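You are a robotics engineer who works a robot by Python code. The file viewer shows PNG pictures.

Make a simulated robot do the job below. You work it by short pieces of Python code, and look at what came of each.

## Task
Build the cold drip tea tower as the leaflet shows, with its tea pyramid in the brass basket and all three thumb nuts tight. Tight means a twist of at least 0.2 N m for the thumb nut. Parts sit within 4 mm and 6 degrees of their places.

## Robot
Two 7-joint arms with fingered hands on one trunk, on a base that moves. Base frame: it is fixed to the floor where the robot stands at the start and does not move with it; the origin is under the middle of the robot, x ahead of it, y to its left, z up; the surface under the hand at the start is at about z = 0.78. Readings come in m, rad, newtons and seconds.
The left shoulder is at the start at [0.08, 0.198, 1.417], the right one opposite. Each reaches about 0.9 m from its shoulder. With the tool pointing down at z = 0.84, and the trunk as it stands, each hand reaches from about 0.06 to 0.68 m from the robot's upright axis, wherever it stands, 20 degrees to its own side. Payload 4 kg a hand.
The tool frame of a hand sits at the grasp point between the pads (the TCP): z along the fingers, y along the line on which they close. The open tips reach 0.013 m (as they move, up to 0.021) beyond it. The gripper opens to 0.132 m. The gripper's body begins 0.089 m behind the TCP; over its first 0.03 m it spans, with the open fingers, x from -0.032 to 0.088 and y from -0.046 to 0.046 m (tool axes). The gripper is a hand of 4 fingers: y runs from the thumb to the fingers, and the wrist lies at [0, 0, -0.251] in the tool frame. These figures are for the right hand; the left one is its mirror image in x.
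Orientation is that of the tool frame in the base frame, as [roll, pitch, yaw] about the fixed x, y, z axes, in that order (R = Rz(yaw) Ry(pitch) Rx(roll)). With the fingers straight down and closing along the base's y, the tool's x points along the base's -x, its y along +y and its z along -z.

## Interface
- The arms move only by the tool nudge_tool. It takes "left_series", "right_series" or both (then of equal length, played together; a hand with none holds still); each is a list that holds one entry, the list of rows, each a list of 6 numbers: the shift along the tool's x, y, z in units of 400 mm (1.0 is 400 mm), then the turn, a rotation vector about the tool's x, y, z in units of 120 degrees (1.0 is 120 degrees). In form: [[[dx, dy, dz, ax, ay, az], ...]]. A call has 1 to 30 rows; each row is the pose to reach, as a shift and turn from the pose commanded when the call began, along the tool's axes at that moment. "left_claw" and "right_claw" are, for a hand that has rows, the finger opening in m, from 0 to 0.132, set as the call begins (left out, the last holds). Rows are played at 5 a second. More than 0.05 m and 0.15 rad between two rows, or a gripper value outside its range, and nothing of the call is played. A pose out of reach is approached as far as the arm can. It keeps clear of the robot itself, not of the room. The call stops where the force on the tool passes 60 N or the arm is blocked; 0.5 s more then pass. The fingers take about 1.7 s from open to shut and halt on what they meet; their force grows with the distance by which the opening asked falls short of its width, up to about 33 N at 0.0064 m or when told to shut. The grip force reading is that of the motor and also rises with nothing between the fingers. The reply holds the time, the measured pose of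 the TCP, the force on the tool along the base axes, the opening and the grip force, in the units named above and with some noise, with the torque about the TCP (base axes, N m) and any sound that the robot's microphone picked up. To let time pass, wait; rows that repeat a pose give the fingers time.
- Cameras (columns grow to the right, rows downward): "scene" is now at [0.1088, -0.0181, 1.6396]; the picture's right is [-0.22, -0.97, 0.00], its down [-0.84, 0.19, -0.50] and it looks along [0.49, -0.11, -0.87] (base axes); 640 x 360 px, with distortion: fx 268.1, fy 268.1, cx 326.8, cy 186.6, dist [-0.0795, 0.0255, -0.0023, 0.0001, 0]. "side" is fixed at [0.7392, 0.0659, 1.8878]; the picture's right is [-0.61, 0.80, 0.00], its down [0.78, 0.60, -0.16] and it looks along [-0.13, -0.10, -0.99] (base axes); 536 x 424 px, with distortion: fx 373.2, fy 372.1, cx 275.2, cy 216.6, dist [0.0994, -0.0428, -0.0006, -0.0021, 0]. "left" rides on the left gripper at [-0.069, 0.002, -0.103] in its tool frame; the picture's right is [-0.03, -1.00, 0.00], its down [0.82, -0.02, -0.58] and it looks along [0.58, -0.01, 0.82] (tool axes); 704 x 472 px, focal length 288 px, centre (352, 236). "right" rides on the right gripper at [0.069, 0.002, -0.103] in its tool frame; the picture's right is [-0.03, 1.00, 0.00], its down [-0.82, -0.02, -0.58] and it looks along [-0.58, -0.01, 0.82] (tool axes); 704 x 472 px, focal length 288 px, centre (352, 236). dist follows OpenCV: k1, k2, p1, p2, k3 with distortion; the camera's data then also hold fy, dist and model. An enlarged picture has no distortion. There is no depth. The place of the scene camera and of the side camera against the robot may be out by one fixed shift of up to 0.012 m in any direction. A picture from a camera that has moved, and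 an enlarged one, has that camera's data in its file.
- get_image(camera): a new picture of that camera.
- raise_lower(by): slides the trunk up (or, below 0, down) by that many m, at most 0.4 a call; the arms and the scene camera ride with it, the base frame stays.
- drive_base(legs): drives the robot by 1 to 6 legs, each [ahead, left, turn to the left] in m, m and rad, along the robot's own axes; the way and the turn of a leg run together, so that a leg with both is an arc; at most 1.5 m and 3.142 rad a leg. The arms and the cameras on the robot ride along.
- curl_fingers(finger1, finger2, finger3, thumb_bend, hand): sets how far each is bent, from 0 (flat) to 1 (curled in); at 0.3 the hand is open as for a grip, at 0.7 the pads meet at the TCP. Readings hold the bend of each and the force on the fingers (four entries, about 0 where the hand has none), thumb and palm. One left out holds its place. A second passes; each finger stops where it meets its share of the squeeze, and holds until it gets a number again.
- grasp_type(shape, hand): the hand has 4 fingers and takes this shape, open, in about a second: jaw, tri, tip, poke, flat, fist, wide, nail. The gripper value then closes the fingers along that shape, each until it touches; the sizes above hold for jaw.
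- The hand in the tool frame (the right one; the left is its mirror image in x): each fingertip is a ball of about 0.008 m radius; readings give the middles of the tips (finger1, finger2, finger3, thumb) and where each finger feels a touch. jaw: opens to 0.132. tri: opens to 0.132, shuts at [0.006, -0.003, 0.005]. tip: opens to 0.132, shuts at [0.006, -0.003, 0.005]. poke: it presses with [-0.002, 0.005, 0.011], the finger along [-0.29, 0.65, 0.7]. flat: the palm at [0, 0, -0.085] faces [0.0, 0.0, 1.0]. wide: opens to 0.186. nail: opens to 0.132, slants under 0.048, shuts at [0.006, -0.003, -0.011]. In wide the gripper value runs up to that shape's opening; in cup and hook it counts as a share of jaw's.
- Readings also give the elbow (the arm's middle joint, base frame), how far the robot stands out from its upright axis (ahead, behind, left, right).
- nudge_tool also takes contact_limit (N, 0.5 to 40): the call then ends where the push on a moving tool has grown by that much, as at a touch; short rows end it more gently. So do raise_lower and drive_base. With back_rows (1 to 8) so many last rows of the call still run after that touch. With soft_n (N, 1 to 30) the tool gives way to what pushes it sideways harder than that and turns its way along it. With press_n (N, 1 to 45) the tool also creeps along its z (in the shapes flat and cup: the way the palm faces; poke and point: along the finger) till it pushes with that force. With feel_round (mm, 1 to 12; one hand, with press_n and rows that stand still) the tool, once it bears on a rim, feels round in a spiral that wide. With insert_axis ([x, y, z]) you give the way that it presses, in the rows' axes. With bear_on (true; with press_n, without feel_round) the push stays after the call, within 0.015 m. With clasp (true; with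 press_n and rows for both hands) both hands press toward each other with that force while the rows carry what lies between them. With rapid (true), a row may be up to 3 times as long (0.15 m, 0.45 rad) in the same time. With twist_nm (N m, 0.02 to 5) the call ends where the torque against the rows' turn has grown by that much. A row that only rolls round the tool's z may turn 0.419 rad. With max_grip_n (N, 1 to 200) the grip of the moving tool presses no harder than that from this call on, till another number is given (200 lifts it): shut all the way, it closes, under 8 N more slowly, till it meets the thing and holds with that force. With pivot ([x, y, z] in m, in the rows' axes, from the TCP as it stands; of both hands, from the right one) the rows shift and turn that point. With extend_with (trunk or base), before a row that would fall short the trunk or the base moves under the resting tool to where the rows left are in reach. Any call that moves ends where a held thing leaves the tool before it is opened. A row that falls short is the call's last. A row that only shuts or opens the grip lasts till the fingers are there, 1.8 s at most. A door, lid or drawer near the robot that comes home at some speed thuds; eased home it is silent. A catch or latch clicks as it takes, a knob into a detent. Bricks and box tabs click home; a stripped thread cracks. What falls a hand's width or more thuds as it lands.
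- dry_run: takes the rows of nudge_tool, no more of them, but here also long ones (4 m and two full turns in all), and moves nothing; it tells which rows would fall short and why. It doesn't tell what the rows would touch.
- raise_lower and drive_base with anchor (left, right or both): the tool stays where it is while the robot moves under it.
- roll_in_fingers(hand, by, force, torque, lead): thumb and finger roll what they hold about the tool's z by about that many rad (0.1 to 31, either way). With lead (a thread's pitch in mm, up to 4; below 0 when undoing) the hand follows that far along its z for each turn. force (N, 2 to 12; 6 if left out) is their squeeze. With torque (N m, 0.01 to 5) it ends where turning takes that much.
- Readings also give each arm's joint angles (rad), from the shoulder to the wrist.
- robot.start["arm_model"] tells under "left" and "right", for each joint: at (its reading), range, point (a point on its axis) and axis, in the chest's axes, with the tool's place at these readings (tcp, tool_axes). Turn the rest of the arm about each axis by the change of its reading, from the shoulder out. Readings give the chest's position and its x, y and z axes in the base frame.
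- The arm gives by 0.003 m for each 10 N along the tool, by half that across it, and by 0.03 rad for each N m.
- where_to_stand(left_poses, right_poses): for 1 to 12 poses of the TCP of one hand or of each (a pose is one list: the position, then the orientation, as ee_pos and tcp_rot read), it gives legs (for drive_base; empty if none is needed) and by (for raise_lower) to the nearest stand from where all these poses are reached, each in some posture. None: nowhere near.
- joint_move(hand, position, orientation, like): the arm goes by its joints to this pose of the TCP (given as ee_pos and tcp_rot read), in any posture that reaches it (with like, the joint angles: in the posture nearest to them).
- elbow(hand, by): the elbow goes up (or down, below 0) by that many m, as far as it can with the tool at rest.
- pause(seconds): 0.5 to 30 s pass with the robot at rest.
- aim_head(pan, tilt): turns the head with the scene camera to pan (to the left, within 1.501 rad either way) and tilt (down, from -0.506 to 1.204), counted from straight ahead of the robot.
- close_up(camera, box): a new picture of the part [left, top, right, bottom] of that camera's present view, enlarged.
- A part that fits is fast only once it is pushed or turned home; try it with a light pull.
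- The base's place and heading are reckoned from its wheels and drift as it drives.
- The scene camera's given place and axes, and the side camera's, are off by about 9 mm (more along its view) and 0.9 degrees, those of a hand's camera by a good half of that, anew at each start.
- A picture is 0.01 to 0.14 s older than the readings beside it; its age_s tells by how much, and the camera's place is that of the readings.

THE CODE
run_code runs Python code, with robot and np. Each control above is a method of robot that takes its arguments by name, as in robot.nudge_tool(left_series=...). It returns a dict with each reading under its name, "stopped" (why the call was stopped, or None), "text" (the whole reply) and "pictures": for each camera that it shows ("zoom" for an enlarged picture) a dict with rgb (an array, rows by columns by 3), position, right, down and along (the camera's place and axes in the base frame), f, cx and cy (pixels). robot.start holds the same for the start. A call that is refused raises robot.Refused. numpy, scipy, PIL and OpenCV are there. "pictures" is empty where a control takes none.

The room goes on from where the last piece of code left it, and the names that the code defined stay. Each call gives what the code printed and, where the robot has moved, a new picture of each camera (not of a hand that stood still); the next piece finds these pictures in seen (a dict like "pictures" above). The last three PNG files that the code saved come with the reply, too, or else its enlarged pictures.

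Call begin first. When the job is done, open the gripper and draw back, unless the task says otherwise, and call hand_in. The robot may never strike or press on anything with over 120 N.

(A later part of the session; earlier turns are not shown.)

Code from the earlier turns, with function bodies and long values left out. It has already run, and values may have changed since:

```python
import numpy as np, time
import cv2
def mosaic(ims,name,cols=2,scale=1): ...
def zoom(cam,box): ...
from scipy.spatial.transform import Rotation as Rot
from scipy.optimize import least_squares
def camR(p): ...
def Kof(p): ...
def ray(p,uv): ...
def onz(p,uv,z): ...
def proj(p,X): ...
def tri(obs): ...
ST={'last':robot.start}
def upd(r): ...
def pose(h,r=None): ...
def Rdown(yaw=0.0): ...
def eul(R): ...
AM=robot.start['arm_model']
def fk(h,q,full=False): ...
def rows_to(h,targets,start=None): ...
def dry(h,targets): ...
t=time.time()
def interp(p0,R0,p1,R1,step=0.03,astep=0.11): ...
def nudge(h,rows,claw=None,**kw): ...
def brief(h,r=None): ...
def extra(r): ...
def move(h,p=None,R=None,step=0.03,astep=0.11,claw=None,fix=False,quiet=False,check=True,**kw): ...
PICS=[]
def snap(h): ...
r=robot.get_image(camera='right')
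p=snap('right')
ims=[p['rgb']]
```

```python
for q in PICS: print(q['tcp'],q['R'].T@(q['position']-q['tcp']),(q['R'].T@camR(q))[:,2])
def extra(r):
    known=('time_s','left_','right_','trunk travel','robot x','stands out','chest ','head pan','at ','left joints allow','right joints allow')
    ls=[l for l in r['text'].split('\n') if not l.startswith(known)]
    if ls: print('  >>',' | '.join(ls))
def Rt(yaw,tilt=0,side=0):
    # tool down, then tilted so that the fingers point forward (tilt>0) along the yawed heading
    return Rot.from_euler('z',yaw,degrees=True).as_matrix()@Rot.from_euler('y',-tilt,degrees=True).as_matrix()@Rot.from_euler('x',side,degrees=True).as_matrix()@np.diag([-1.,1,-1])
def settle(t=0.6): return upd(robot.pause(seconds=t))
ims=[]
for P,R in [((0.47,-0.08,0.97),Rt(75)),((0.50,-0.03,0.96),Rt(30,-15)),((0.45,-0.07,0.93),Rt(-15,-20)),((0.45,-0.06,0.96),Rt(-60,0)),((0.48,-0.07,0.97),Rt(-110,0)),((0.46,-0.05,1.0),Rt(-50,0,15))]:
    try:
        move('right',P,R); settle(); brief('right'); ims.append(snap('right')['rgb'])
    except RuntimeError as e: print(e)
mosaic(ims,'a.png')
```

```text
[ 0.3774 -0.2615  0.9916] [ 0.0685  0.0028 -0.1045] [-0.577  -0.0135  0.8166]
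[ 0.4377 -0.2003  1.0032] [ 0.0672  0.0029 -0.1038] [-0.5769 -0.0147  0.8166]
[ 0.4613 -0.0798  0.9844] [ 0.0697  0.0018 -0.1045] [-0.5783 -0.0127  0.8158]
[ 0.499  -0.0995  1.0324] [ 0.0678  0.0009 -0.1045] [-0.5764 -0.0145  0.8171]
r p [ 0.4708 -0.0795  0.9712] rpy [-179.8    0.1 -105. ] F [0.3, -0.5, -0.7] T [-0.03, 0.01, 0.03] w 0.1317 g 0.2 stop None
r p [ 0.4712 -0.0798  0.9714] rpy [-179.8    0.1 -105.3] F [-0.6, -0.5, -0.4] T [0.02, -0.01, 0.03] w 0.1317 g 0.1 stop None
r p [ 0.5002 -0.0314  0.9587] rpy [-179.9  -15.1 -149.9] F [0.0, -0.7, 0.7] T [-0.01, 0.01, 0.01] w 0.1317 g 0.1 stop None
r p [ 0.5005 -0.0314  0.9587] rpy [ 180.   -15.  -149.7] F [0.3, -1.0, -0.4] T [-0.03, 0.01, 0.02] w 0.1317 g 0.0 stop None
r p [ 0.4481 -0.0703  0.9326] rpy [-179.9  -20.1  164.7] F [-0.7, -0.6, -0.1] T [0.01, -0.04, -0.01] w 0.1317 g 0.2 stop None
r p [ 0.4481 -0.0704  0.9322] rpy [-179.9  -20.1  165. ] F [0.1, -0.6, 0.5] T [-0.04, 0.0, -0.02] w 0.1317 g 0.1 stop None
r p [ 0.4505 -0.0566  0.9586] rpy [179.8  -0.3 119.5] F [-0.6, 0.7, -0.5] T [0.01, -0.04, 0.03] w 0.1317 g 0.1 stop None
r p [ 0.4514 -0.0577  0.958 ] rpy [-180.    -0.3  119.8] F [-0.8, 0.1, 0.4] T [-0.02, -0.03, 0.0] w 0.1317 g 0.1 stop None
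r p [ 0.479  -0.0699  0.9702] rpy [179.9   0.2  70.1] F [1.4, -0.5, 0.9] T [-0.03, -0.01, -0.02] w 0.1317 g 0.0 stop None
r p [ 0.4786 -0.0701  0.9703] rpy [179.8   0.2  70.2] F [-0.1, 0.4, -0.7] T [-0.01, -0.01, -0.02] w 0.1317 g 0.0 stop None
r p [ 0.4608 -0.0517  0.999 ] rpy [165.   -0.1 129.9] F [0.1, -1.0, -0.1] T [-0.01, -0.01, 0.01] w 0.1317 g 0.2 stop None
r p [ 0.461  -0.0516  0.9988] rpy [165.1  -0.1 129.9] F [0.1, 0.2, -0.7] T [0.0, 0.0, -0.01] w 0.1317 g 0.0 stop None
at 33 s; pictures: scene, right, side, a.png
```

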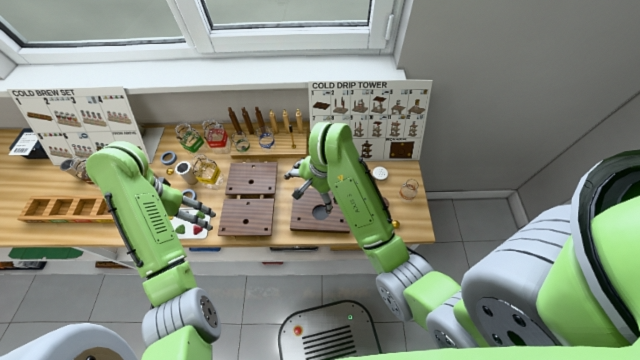

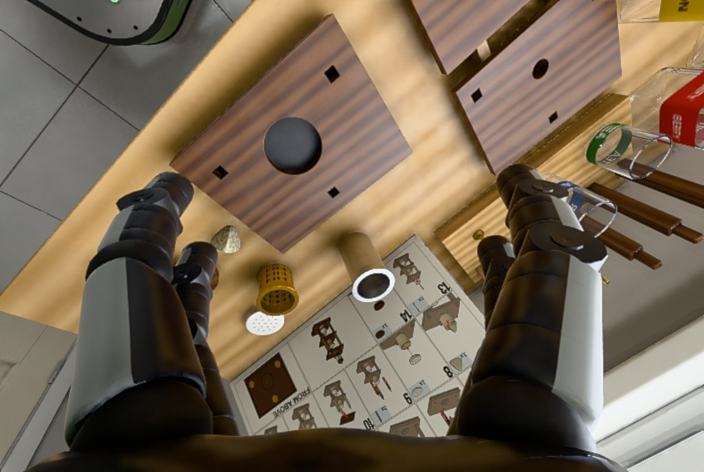

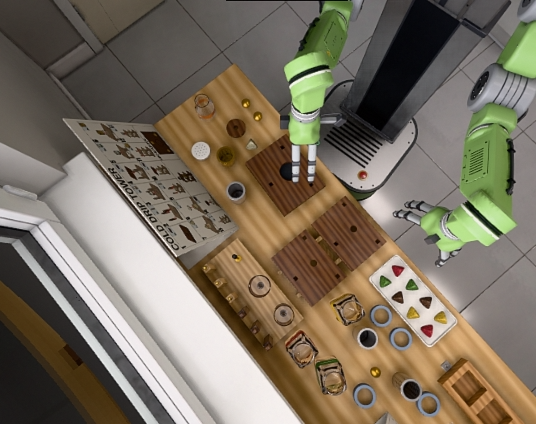

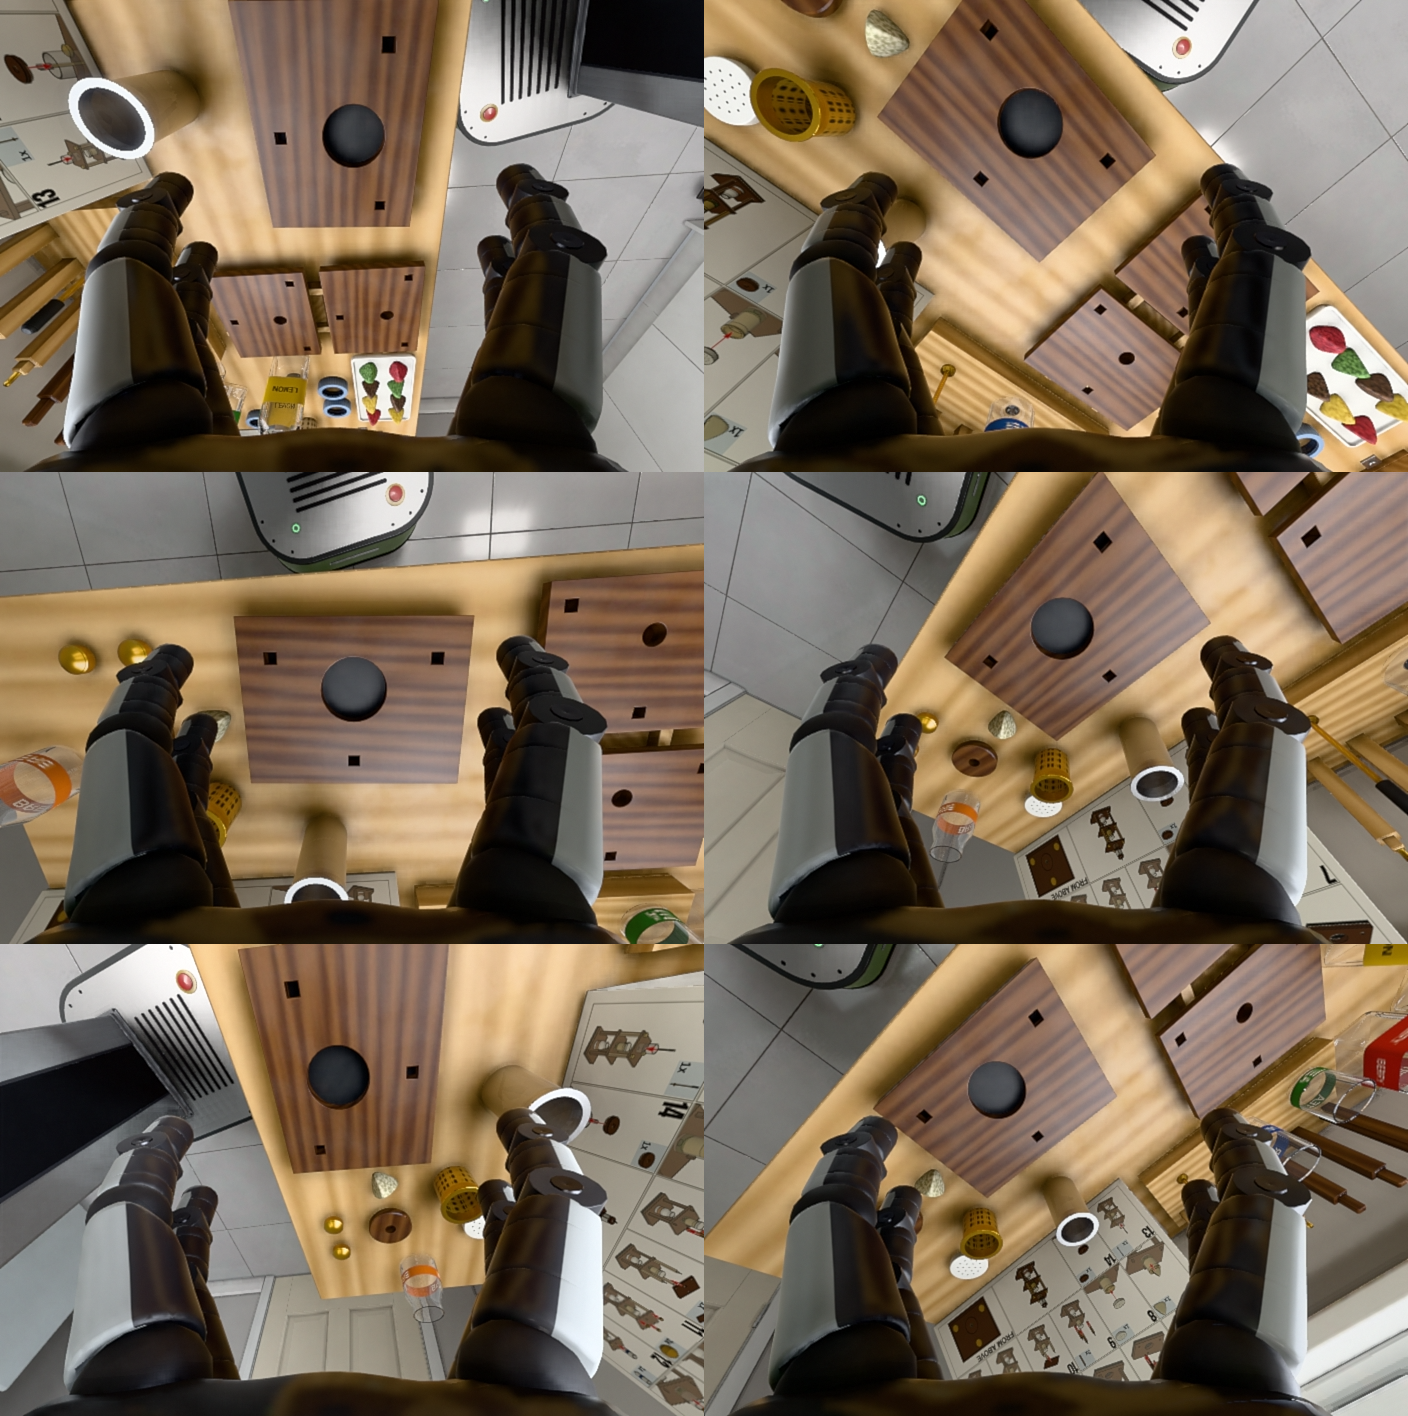

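```python
for i in range(5):
    r=settle(0.5); q=robot.get_image(camera='right')['pictures']['right']; p,R=pose('right')
    print(p,q['position'],q['along'],R.T@(q['position']-p),r['right_joint angles'])
def darkc(rgb,uv,rad=14,show=False):
    u,v=int(round(uv[0])),int(round(uv[1]))
    if u<rad or v<rad or u>=rgb.shape[1]-rad or v>=rgb.shape[0]-rad: return None
    g=rgb[v-rad:v+rad+1,u-rad:u+rad+1,0].astype(float)
    bg=np.median(np.r_[g[0],g[-1],g[:,0],g[:,-1]]); lo=np.percentile(g,2)
    if bg-lo<25: return None
    m=(g<lo+0.45*(bg-lo)).astype(np.uint8)
    n,lab,st,ce=cv2.connectedComponentsWithStats(m)
    k=1+np.argmax(st[1:,4]); mm=cv2.dilate((lab==k).astype(np.uint8),np.ones((3,3)))
    w=np.clip((0.8*(bg-lo)-(g-lo))/(0.6*(bg-lo)),0,1)*mm
    yy,xx=np.mgrid[0:g.shape[0],0:g.shape[1]]
    return np.array([u-rad+(w*xx).sum()/w.sum(),v-rad+(w*yy).sum()/w.sum()])
print(len(PICS))
man={ # pic idx: A(right front), B(left front), C(back)
 1:[(470,164),(584,196),None],2:[(411,82),(564,82),(464,177)],3:[(280,99),(438,99),(358,194)],4:[(350,18),(450,122),(345,147)],
 5:[(388,45),(379,205),(280,138)],6:[(285,30),(403,160),(277,179)],7:[(270,186),(437,186),(354,289)],8:[(286,190),(398,70),(405,204)],9:[(320,206),(292,45),(412,128)],10:[(221,172),(332,73),(334,192)]}
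off=len(PICS)-11
OBS=[]
for i,l in man.items():
    for j,uv in enumerate(l):
        if uv is None: continue
        c=darkc(PICS[i+off]['rgb'],uv); OBS.append((i+off,j,c))
for j in range(3): print(tri([(PICS[i],c) for i,jj,c in OBS if jj==j]))
```

```text
[ 0.4611 -0.0516  0.9988] [ 0.3985 -0.012   1.1013] [ 0.518  -0.3169 -0.7945] [ 0.0706  0.0044 -0.1048] [-0.307, -0.14, 0.468, 1.777, 2.358, 2.367, 1.909]
[ 0.461  -0.0516  0.9988] [ 0.3985 -0.012   1.1013] [ 0.518  -0.3169 -0.7945] [ 0.0706  0.0045 -0.1048] [-0.307, -0.14, 0.468, 1.777, 2.358, 2.367, 1.909]
[ 0.461  -0.0516  0.9988] [ 0.3985 -0.012   1.1014] [ 0.518  -0.3169 -0.7945] [ 0.0706  0.0045 -0.1049] [-0.307, -0.14, 0.468, 1.777, 2.358, 2.367, 1.909]
[ 0.461  -0.0516  0.9988] [ 0.3985 -0.012   1.1013] [ 0.518  -0.3169 -0.7945] [ 0.0706  0.0045 -0.1048] [-0.307, -0.14, 0.468, 1.777, 2.358, 2.367, 1.909]
[ 0.461  -0.0516  0.9988] [ 0.3985 -0.012   1.1014] [ 0.518  -0.3169 -0.7945] [ 0.0706  0.0045 -0.1049] [-0.307, -0.14, 0.468, 1.777, 2.358, 2.367, 1.909]
10
(array([ 0.4237, -0.1346,  0.8058]), [3.0, 3.5, 2.0, 3.2, 6.6, 2.2, 0.9, 4.0, 5.9, 1.9])
(array([0.4639, 0.002 , 0.806 ]), [2.7, 3.2, 1.7, 3.1, 6.1, 1.6, 1.7, 3.7, 5.7, 1.8])
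(array([ 0.5343, -0.0926,  0.8073]), [4.1, 2.0, 3.7, 5.8, 1.9, 1.5, 3.2, 5.3, 1.6])
at 35 s; pictures: scene, side
```

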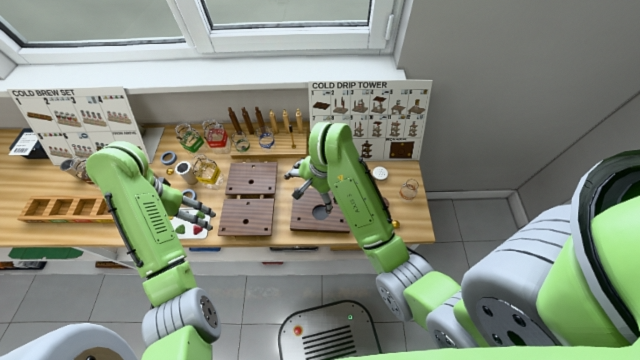

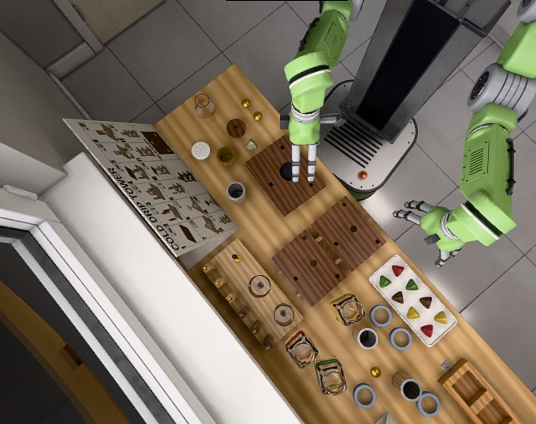

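```python
def corr(p,x):
    q=dict(p);R=camR(p);q['position']=np.array(p['position'])+R@x[:3];R=R@Rot.from_rotvec(x[3:6]).as_matrix()
    q['right'],q['down'],q['along']=R.T;return q
Rm=Rot.from_matrix([q['R'].T@camR(q) for q in PICS]).mean().as_matrix(); tm=np.mean([q['R'].T@(q['position']-q['tcp']) for q in PICS],0)
print(tm,Rm)
for q in PICS: print(q['R'].T@(q['position']-q['tcp'])-tm,q['position']-q['tcp']-q['R']@tm,Rot.from_matrix(Rm.T@q['R'].T@camR(q)).as_rotvec())
def fromtcp(p):
    q=dict(p);q['position']=p['tcp']+p['R']@tm;q['right'],q['down'],q['along']=(p['R']@Rm).T;return q
for name,f in (('cam',lambda p:p),('tcp',fromtcp)):
    PP=[f(p) for p in PICS]
    def res(x):
        X=x[6:].reshape(-1,3); C=[corr(p,x) for p in PP]
        return np.concatenate([proj(C[i],X[j])-c for i,j,c in OBS])
    x0=np.r_[np.zeros(6),0.4237,-0.1346,0.8058,0.4639,0.002,0.806,0.5343,-0.0926,0.8073]
    s=least_squares(res,x0,x_scale=0.001); print(name,s.x,np.sqrt(np.mean(s.fun**2))); print(s.fun.reshape(-1,2).round(1).T)
```

```text
[ 0.0689  0.0026 -0.1039] [[-0.0255 -0.8164 -0.5769]
 [ 0.9997 -0.0206 -0.015 ]
 [ 0.0003 -0.5771  0.8167]]
[-0.0004  0.0002 -0.0007] [0.0004 0.0002 0.0007] [-0.      0.0014 -0.0006]
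[-0.0017  0.0003  0.0001] [ 0.0017 -0.0002 -0.    ] [-0.      0.0003 -0.0025]
[ 0.0008 -0.0008 -0.0007] [-0.001  -0.0006  0.0007] [-0.0016  0.0023 -0.0008]
[-0.0011 -0.0017 -0.0006] [ 0.0017 -0.0011  0.0006] [0.0007 0.0004 0.0013]
[-0.0009 -0.0008  0.0008] [ 0.001   0.0007 -0.0008] [-0.0021 -0.0002  0.    ]
[0.0001 0.0018 0.0011] [-0.0012  0.0014 -0.001 ] [ 0.0021 -0.0042 -0.0019]
[-0.0013  0.0006  0.0012] [ 0.0009  0.0004 -0.0016] [-0.0006  0.0007  0.0016]
[ 0.0016 -0.0009 -0.0003] [-0.0015  0.001   0.0003] [-0.0005  0.001  -0.0006]
[ 0.0012 -0.0005  0.0001] [-0.0001  0.0013 -0.0001] [ 0.0012 -0.0009  0.0004]
[ 0.0017  0.0018 -0.001 ] [0.     0.0023 0.0015] [ 0.0009 -0.0009  0.0029]
cam [ 0.0032 -0.0011 -0.0067 -0.0044  0.0043 -0.0041  0.4224 -0.1321  0.8085  0.4624  0.0064  0.8077  0.535  -0.0894  0.8082] 0.5632647520702319
[[-0.3 -0.9  0.8  0.9  0.5  0.9  0.6  0.6  0.1 -0.4  0.   0.3  0.3 -0.1 -0.6 -0.2 -0.4 -0.4  0.2  0.   0.4  0.2 -0.  -0.2 -0.3 -0.1 -0.3 -1.  -0.5]
 [ 0.5  0.3 -0.6 -0.4 -0.2  0.7  0.8  0.5  0.1  0.2  0.  -0.9 -0.8 -0.5  0.6  1.2  1.1 -1.2 -1.3 -0.9 -0.3  0.1 -0.1  0.1  0.2  0.5  0.3  0.3  0. ]]
tcp [ 0.0036 -0.003  -0.0056 -0.0066 -0.0009 -0.0022  0.4216 -0.1332  0.8062  0.4622  0.0054  0.8051  0.5345 -0.0908  0.8059] 0.5353921620949486
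[[ 0.6  0.8  0.   0.2  0.1 -0.2  0.1  0.2 -1.4 -1.4 -1.1  0.4  0.3  0.3  0.2  0.2  0.5  1.1  0.   0.4 -0.5 -0.8 -0.6 -0.1 -0.1 -0.   0.1  0.3  0.4]
 [-0.1 -0.2  0.6  0.4  0.5  0.6  0.5  0.6  0.   0.4  0.2 -0.2 -0.8 -0.2 -0.7 -0.  -0.1  0.4  0.8 -0.1 -0.6 -0.5 -0.4 -0.   0.3  0.5 -0.6 -0.9 -0.4]]
at 35 s; pictures: none, as the robot has not moved
```

```python
MOUNT={'right':(tm,Rm)}; XC={}
def avgcam(p):
    h=p['hand'];t_,R_=MOUNT[h];q=dict(p)
    q['position']=0.5*(np.array(p['position'])+p['tcp']+p['R']@t_)
    R=Rot.from_matrix([camR(p),p['R']@R_]).mean().as_matrix()
    q['right'],q['down'],q['along']=R.T;return q
def fitmount(P,OB,X0):
    PP=[avgcam(p) for p in P]
    def res(x):
        X=x[6:].reshape(-1,3); C=[corr(p,x) for p in PP]
        return np.concatenate([proj(C[i],X[j])-c for i,j,c in OB])
    s=least_squares(res,np.r_[np.zeros(6),np.ravel(X0)],x_scale=0.001,loss='soft_l1'); print(s.x[:6],np.sqrt(np.mean(s.fun**2)));print(s.x[6:].reshape(-1,3)); return s
s=fitmount(PICS,OBS,x0[6:]); XC['right']=s.x[:6]; HB=s.x[6:].reshape(-1,3)
def cal(p): return corr(avgcam(p),XC[p['hand']])
move('right',(0.42,-0.30,1.0),Rt(-15))
LP=[];ims=[]
def RL(yaw,tilt=0,side=0): return Rt(yaw,tilt,side)@np.diag([-1.,-1,1])   # left hand with its camera toward the robot
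for P,R in [((0.50,0.15,1.0),RL(-15)),((0.47,0.03,0.97),RL(-15,-15)),((0.52,0.05,0.98),RL(-80)),((0.55,0.12,1.0),RL(-125)),((0.50,0.02,0.98),RL(-50,0,-12)),((0.48,0.02,0.99),RL(35)),((0.50,0.05,0.99),RL(80)),((0.58,0.14,1.02),RL(-15))]:
    try:
        move('left',P,R); settle(); LP.append(snap('left')); ims.append(LP[-1]['rgb'])
    except RuntimeError as e: print(e)
mosaic(ims,'a.png')
```

```text
[ 0.0034 -0.002  -0.0062 -0.0054  0.0017 -0.003 ] 0.3631293465692789
[[ 0.422  -0.1327  0.8074]
 [ 0.4623  0.0059  0.8064]
 [ 0.5347 -0.0901  0.8071]]
r p [ 0.419  -0.3028  0.9986] rpy [179.5   0.2 164.9] F [-0.4, -0.1, -0.7] T [0.04, -0.02, -0.01] w 0.1317 g 0.1 stop None
l p [0.4976 0.1505 0.9941] rpy [-179.9   -0.1  -14.9] F [0.9, 0.4, 0.3] T [0.03, -0.02, 0.01] w 0.1319 g 0.0 stop None
l p [0.4762 0.0283 0.972 ] rpy [-179.5   15.   -14.8] F [-0.7, -0.2, 0.0] T [0.02, -0.04, -0.03] w 0.1319 g 0.0 stop None
l p [0.5166 0.0497 0.978 ] rpy [-179.7   -0.3  -80.1] F [-0.2, 0.5, -0.1] T [0.04, 0.01, 0.0] w 0.1319 g 0.0 stop None
l p [0.5472 0.1198 1.0022] rpy [ 179.6   -0.3 -125.1] F [-0.1, 0.1, 0.4] T [0.01, 0.01, -0.02] w 0.1319 g 0.1 stop None
l p [0.5038 0.0201 0.9764] rpy [168.3   0.4 -50. ] F [0.5, 0.0, -0.1] T [0.02, 0.03, -0.02] w 0.1319 g 0.0 stop None
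l p [0.4801 0.0203 0.9915] rpy [179.9   0.1  35. ] F [0.1, 0.1, 0.3] T [0.01, 0.03, -0.05] w 0.1319 g 0.1 stop None
l p [0.5004 0.0498 0.9914] rpy [179.9  -0.1  80.2] F [0.7, -0.2, -0.1] T [-0.02, 0.04, 0.01] w 0.1319 g 0.1 stop None
l p [0.5795 0.1421 1.0189] rpy [-180.    -0.3  -15.2] F [-0.5, -1.8, 1.0] T [-0.01, -0.03, 0.02] w 0.1319 g 0.1 stop None
at 62 s; pictures: scene, right, left, side, a.png
```

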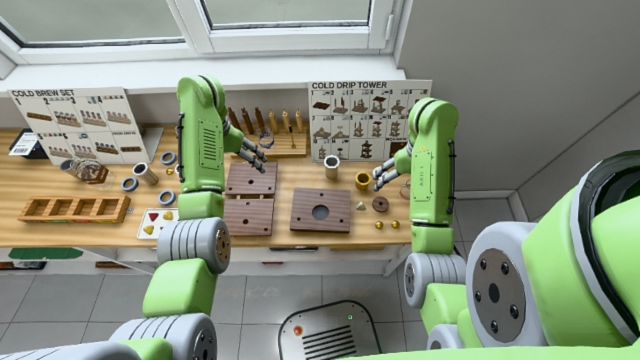

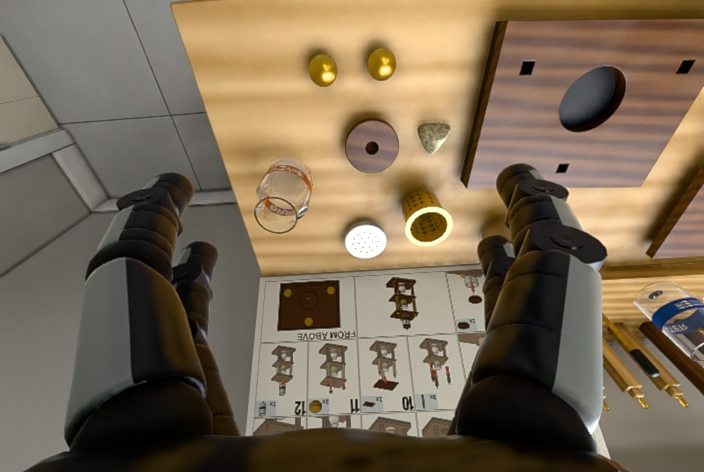

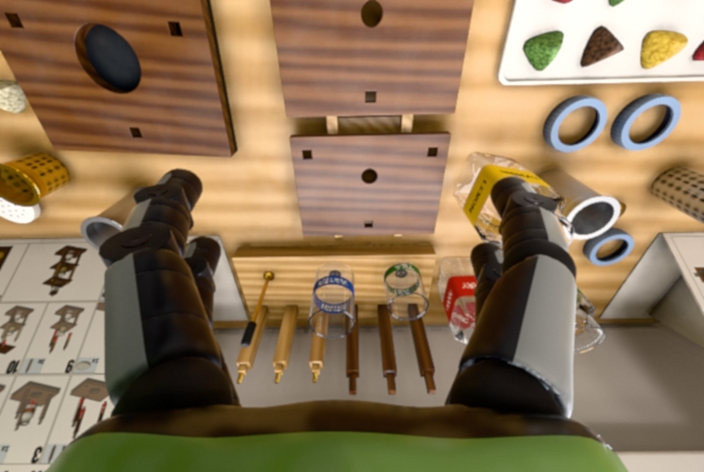

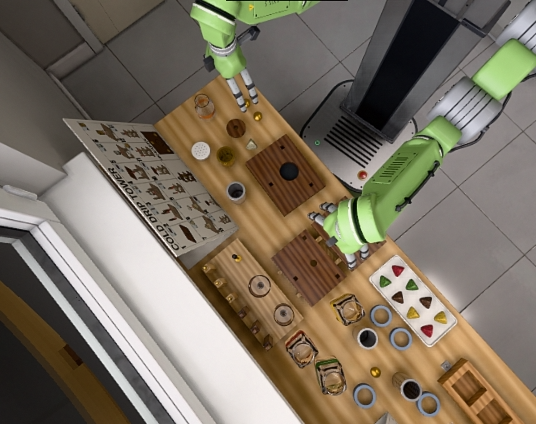

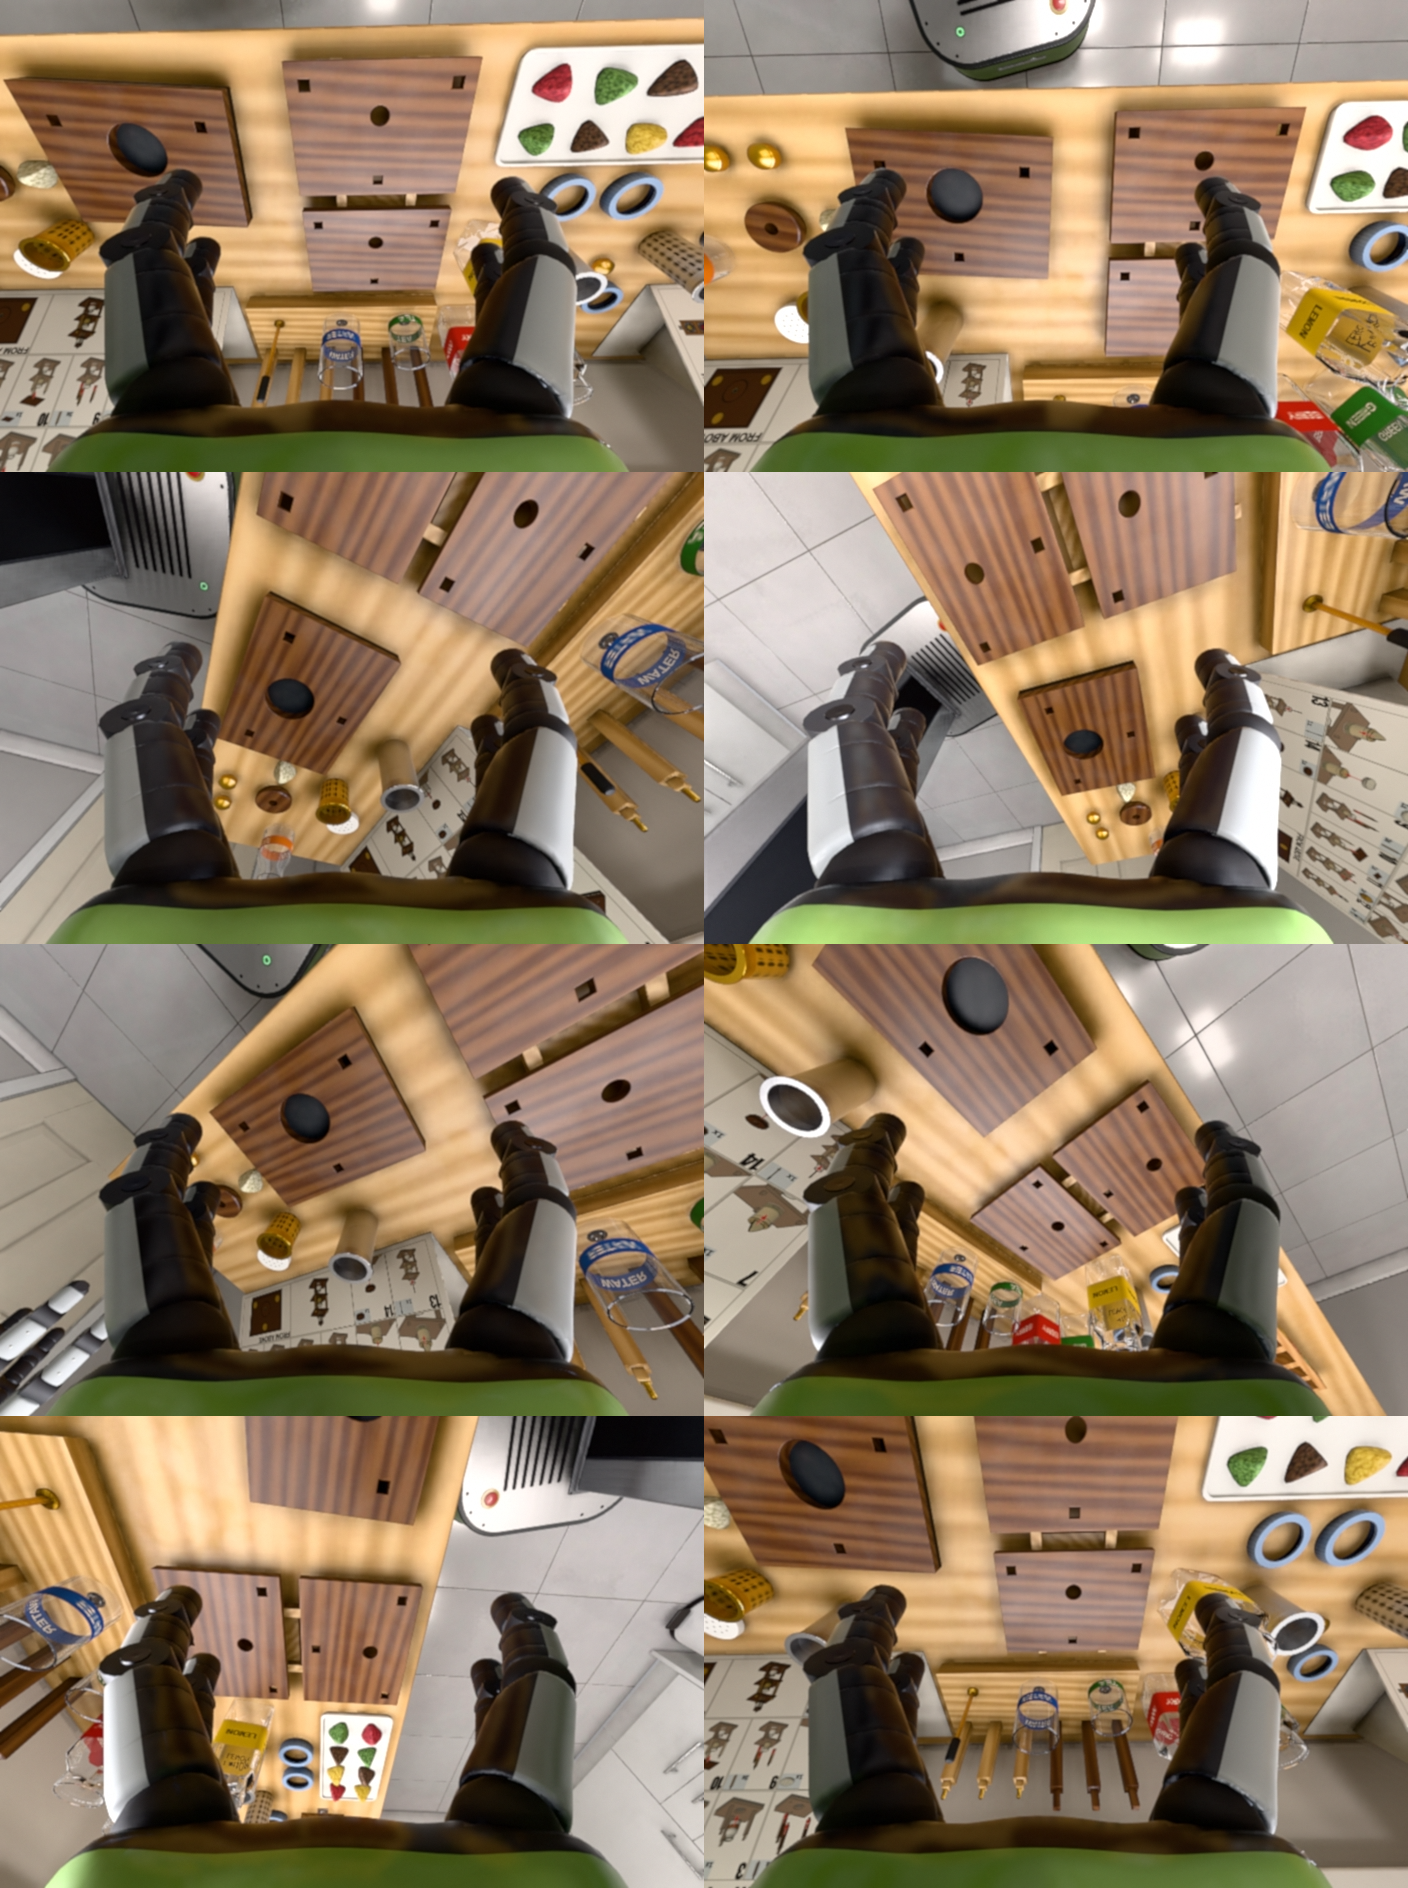

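```python
MOUNT['left']=(np.mean([q['R'].T@(q['position']-q['tcp']) for q in LP],0),Rot.from_matrix([q['R'].T@camR(q) for q in LP]).mean().as_matrix())
print(MOUNT['left'])
manL={0:{0:(54,120),1:(201,127),3:(304,86),4:(458,82),5:(377,180),6:(380,116),7:(318,225),8:(435,223),9:(374,281),10:(375,243)},
1:{1:(320,172),2:(255,257),3:(429,132),4:(580,129),6:(500,160),7:(421,276)},
2:{0:(249,261),1:(289,165),2:(342,248),3:(286,30),7:(447,112),9:(587,78),10:(526,41)},
3:{0:(373,312),1:(343,238),2:(426,262),3:(281,175),4:(200,30),5:(333,72),6:(270,101),7:(414,125),10:(425,31)},
4:{0:(244,182),1:(344,116),2:(338,224),5:(586,46),7:(513,163),9:(634,210),10:(616,146)},
5:{1:(346,104),2:(222,105),3:(440,163),5:(404,250),6:(450,220),7:(334,240),9:(319,304),10:(353,282)},
6:{1:(383,71),3:(401,185),4:(386,277),5:(316,233),6:(370,236),7:(261,175),10:(245,229)},
7:{1:(175,29),2:(135,132),5:(370,97),7:(307,154),8:(432,152),9:(368,224),10:(369,176)}}
OBL=[]
for i,l in manL.items():
    for j,uv in l.items():
        c=darkc(LP[i]['rgb'],uv,rad=19 if j in(6,10) else 13)
        if c is None or np.linalg.norm(c-uv)>2.5: c=np.array(uv,float)
        OBL.append((i,j,c))
X0=[tri([(LP[i],c) for i,jj,c in OBL if jj==j])[0] for j in range(11)]
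s=fitmount(LP,OBL,X0); XC['left']=s.x[:6]; XL=s.x[6:].reshape(-1,3); print(XL[:3]-HB)
```

```text
(array([-0.0694,  0.0015, -0.1037]), array([[-0.0249,  0.8158,  0.5777],
       [-0.9997, -0.0211, -0.0132],
       [ 0.0014, -0.5779,  0.8161]]))
[ 0.0039  0.0014 -0.0106  0.0135 -0.0028 -0.0012] 0.4376366832739318
[[ 0.4221 -0.1321  0.8089]
 [ 0.4626  0.0046  0.8066]
 [ 0.535  -0.0914  0.8062]
 [ 0.4512  0.1178  0.8068]
 [ 0.4814  0.2576  0.8073]
 [ 0.5602  0.1673  0.8076]
 [ 0.494   0.1816  0.8065]
 [ 0.6025  0.0844  0.8067]
 [ 0.635   0.2253  0.8033]
 [ 0.7139  0.1339  0.8043]
 [ 0.6453  0.1486  0.8065]]
[[ 0.      0.0006  0.0015]
 [ 0.0003 -0.0013  0.0002]
 [ 0.0002 -0.0013 -0.0009]]
at 62 s; pictures: none, as the robot has not moved
```

```python
def zcam(h,box):
    q=dict(zoom(h,box)); q['hand']=h
    if h in('left','right'):
        q['tcp'],q['R']=pose(h); q=cal(q)
    return q
def zat(h,X,half=30,base=None):
    b=base or cal(snap(h)); u,v=proj(b,X); H,W=b['rgb'].shape[:2]; a=W/H
    hw=half*a; u=np.clip(u,hw,W-hw); v=np.clip(v,half,H-half)
    return zcam(h,[round(u-hw),round(v-half),round(u+hw),round(v+half)])
def Rz(d): return Rot.from_euler('z',d,degrees=True).as_matrix()
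def ortho(c,cen,yaw=0,half=(0.1,0.1),res=0.0004,grid=0.02,axes=None):
    # picture up = +u (heading yaw), picture left = +v
    R=Rz(yaw); up,left=(R[:,0],R[:,1]) if axes is None else axes
    nu,nv=int(2*half[0]/res),int(2*half[1]/res)
    U,V=np.meshgrid(half[0]-res*np.arange(nu),half[1]-res*np.arange(nv),indexing='ij')
    X=np.array(cen)+U[...,None]*up+V[...,None]*left
    if c.get('dist') is None:
        cc=(X-c['position'])@camR(c); uv=np.stack([c['f']*cc[...,0]/cc[...,2]+c['cx'],c['f']*cc[...,1]/cc[...,2]+c['cy']],-1)
    else: uv=proj(c,X.reshape(-1,3)).reshape(nu,nv,2)
    im=cv2.remap(c['rgb'],uv[...,0].astype(np.float32),uv[...,1].astype(np.float32),cv2.INTER_CUBIC)
    if grid:
        ov=im.copy()
        for k in range(-30,31):
            g=k*grid; r=int(round((half[0]-g)/res)); s_=int(round((half[1]-g)/res))
            col=(255,0,255) if k==0 else (0,255,255)
            if 0<=r<nu: cv2.line(ov,(0,r),(nv,r),col,1); cv2.putText(ov,'%d'%round(g*1000),(2,r-2),0,0.4,(255,255,255),1)
            if 0<=s_<nv: cv2.line(ov,(s_,0),(s_,nu),col,1); cv2.putText(ov,'%d'%round(g*1000),(s_+2,10),0,0.4,(255,255,255),1)
        im=cv2.addWeighted(im,0.55,ov,0.45,0)
    return im
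mosaic([ortho(cal(PICS[2]),HB.mean(0),-16.2,(0.12,0.13)),ortho(cal(LP[0]),XL[6],-12.3,(0.12,0.13)),ortho(cal(LP[7]),XL[10],-13,(0.12,0.13)),ortho(cal(LP[2]),XL[10],-13,(0.12,0.13))],'a.png')
print(HB.mean(0),XL[3:6].mean(0),XL[7:10].mean(0))
z1=zcam('left',[225,240,455,400]); z2=zcam('left',[280,90,460,210])
mosaic([z1['rgb'][::-1,::-1],z2['rgb'][::-1,::-1]],'b.png')
for j,uv in enumerate([(240,381),(277,381),(315,381),(353,393),(392,393),(432,391)]):
    pass
```

```text
[ 0.473  -0.0723  0.807 ] [0.4976 0.1809 0.8072] [0.6505 0.1479 0.8048]
at 62 s; pictures: a.png, b.png
```

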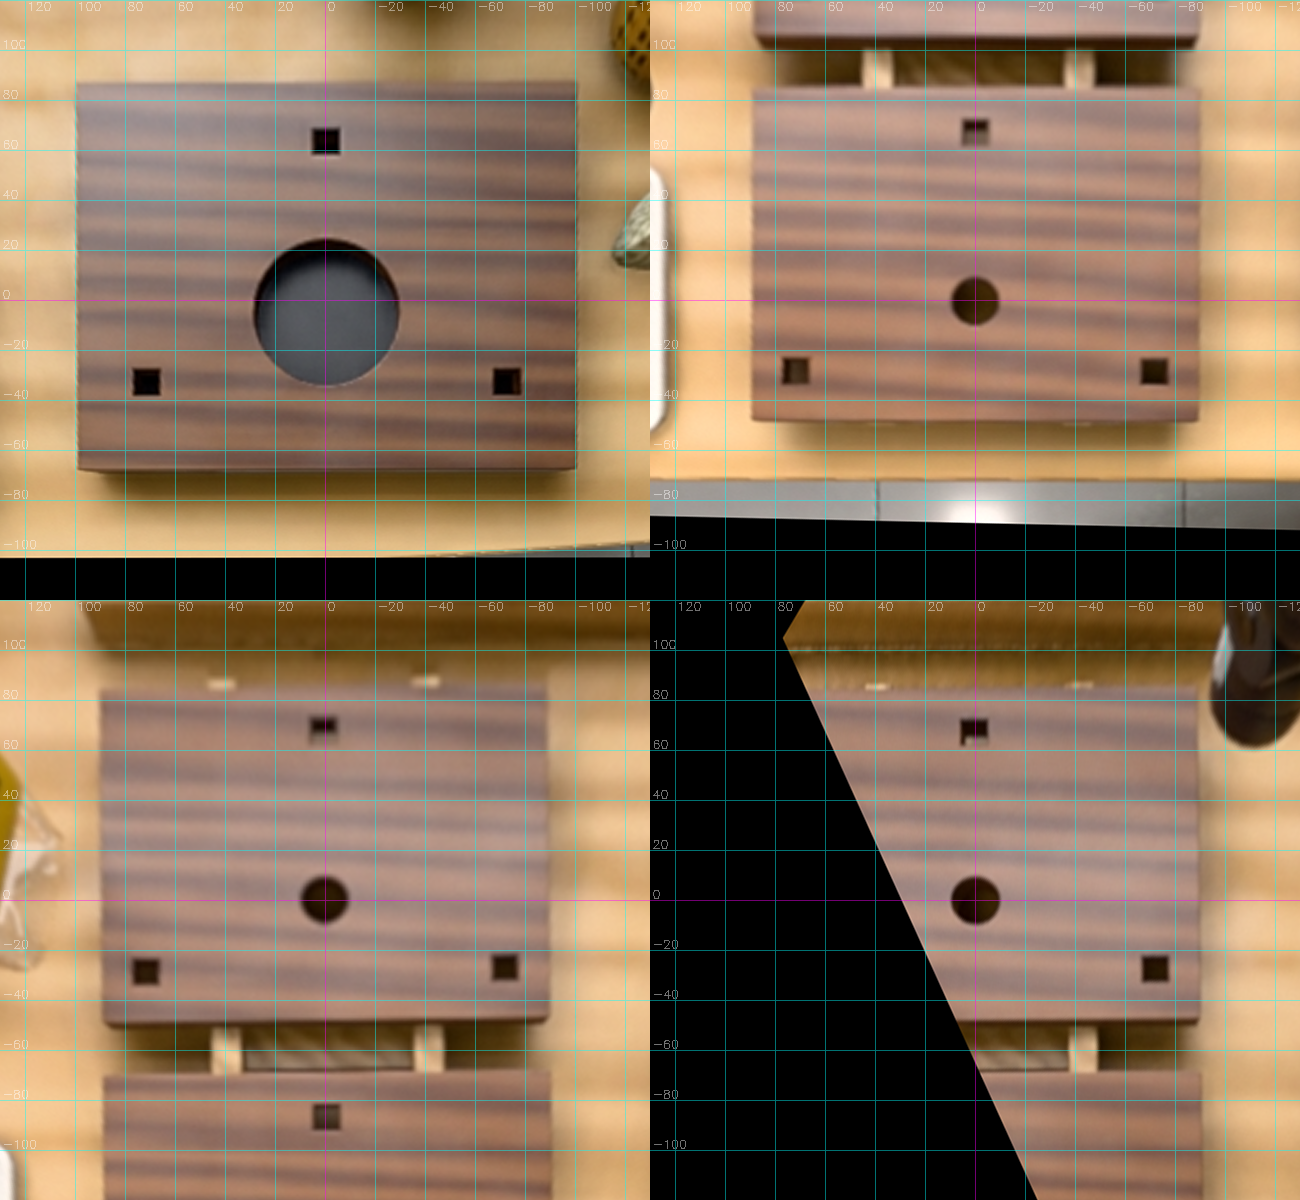

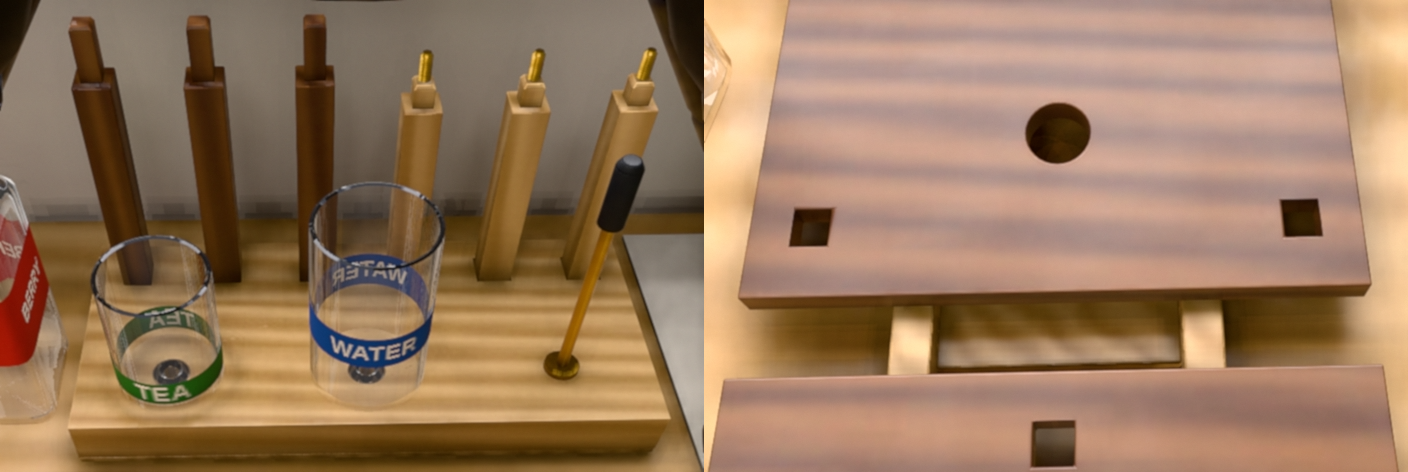

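```python
def claw(h,w,n=2,**kw):
    return nudge(h,[[0]*6]*n,claw=w,**kw)
ims=[]
for sh,ws in (('tri',(0.06,0.03,0.016)),('tip',(0.06,0.03,0.016,0.0)),('nail',(0.045,0.025,0.01)),('wide',(0.186,0.16,0.145,0.133)),('jaw',(0.06,0.016))):
    r=upd(robot.grasp_type(shape=sh,hand='right')); print(sh,r['right_grip_width'],r['right_fingertips'])
    for w in ws:
        r=claw('right',w,4); print('  ',w,r['right_grip_width'],r['right_fingertips'],r['right_finger_force'])
        if w in(0.016,0.01,0.145): ims.append(snap('right')['rgb'][::-1,::-1]); ims.append(zoom('scene',[345,135,450,215])['rgb'])
mosaic(ims,'a.png')
```

```text
tri 0.1317 [[0.0177, 0.0737, 0.005], [-0.0185, 0.0744, 0.0049], [-0.0182, -0.0745, 0.0042], [0.0172, -0.0735, 0.0048]]
   0.06 0.0593 [[0.0179, 0.0365, 0.0053], [-0.0181, 0.0375, 0.005], [-0.0185, -0.0374, 0.0054], [0.0174, -0.0385, 0.0047]] 0.0
   0.03 0.0302 [[0.0173, 0.0229, 0.0049], [-0.0182, 0.0231, 0.0051], [-0.0181, -0.0231, 0.0043], [0.0174, -0.0225, 0.005]] 0.1
   0.016 0.0154 [[0.0179, 0.0148, 0.0047], [-0.0183, 0.0158, 0.0051], [-0.0182, -0.0164, 0.0044], [0.018, -0.0157, 0.0053]] 0.0
tip 0.1245 [[0.0179, 0.0726, 0.0064], [-0.0189, 0.0723, 0.0062], [-0.018, -0.072, 0.0062], [0.0176, -0.0743, 0.0048]]
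   0.06 0.0593 [[0.019, 0.0375, 0.0051], [-0.0184, 0.0387, 0.0048], [-0.0178, -0.0378, 0.0048], [0.0174, -0.0379, 0.0047]] 0.1
   0.03 0.0302 [[0.0185, 0.023, 0.005], [-0.0177, 0.0229, 0.0055], [-0.0185, -0.0232, 0.0054], [0.0174, -0.0231, 0.0058]] 0.1
   0.016 0.0161 [[0.0186, 0.0166, 0.0051], [-0.0181, 0.0158, 0.006], [-0.0179, -0.0159, 0.0058], [0.0177, -0.0157, 0.0042]] 0.1
   0.0 0.0 [[0.0181, 0.0074, 0.005], [-0.0177, 0.0046, 0.005], [-0.0184, -0.005, 0.0047], [0.0184, -0.0017, 0.0046]] 32.8
nail 0.1224 [[0.0181, 0.0712, 0.0062], [-0.0184, 0.066, 0.0092], [-0.0186, -0.0648, 0.0098], [0.0177, -0.0676, 0.0078]]
   0.045 0.0437 [[0.0187, 0.0304, -0.0115], [-0.0183, 0.0293, -0.0115], [-0.0179, -0.0302, -0.0112], [0.0181, -0.032, -0.0113]] 0.0
   0.025 0.0239 [[0.0175, 0.0193, -0.0111], [-0.0179, 0.0197, -0.0109], [-0.0176, -0.0196, -0.0118], [0.0175, -0.0202, -0.0114]] 0.1
   0.01 0.0086 [[0.0184, 0.013, -0.0117], [-0.0183, 0.0121, -0.0103], [-0.0177, -0.0124, -0.0109], [0.0177, -0.0133, -0.0114]] 0.1
wide 0.1848 [[0.0181, 0.101, -0.0125], [-0.0182, 0.1009, -0.0117], [-0.0177, -0.1013, -0.0115], [0.018, -0.1, -0.0136]]
   0.186 0.185 [[0.0178, 0.1013, -0.0118], [-0.0181, 0.1024, -0.0117], [-0.0186, -0.1017, -0.0121], [0.0182, -0.1009, -0.014]] 0.1
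   0.16 0.1611 [[0.0179, 0.0886, -0.0034], [-0.018, 0.0881, -0.0034], [-0.0181, -0.0879, -0.004], [0.0175, -0.089, -0.0043]] 0.0
   0.145 0.1442 [[0.0187, 0.0799, 0.0021], [-0.0184, 0.08, 0.0017], [-0.0173, -0.0808, 0.0005], [0.0186, -0.0801, 0.0008]] 0.0
   0.133 0.1318 [[0.018, 0.0752, 0.0052], [-0.0177, 0.0749, 0.0044], [-0.0187, -0.0754, 0.0053], [0.0176, -0.0752, 0.0048]] 0.0
jaw 0.1318 [[0.0191, 0.0739, 0.0051], [-0.0181, 0.0735, 0.0054], [-0.018, -0.0743, 0.0044], [0.0176, -0.0752, 0.0048]]
   0.06 0.0597 [[0.0181, 0.0383, 0.0049], [-0.0179, 0.0385, 0.0055], [-0.0181, -0.0383, 0.0049], [0.0179, -0.0377, 0.0055]] 0.1
   0.016 0.0163 [[0.0179, 0.0162, 0.0047], [-0.0184, 0.0165, 0.005], [-0.0184, -0.0161, 0.0056], [0.0167, -0.0165, 0.0046]] 0.0
at 98 s; pictures: scene, right, side
```

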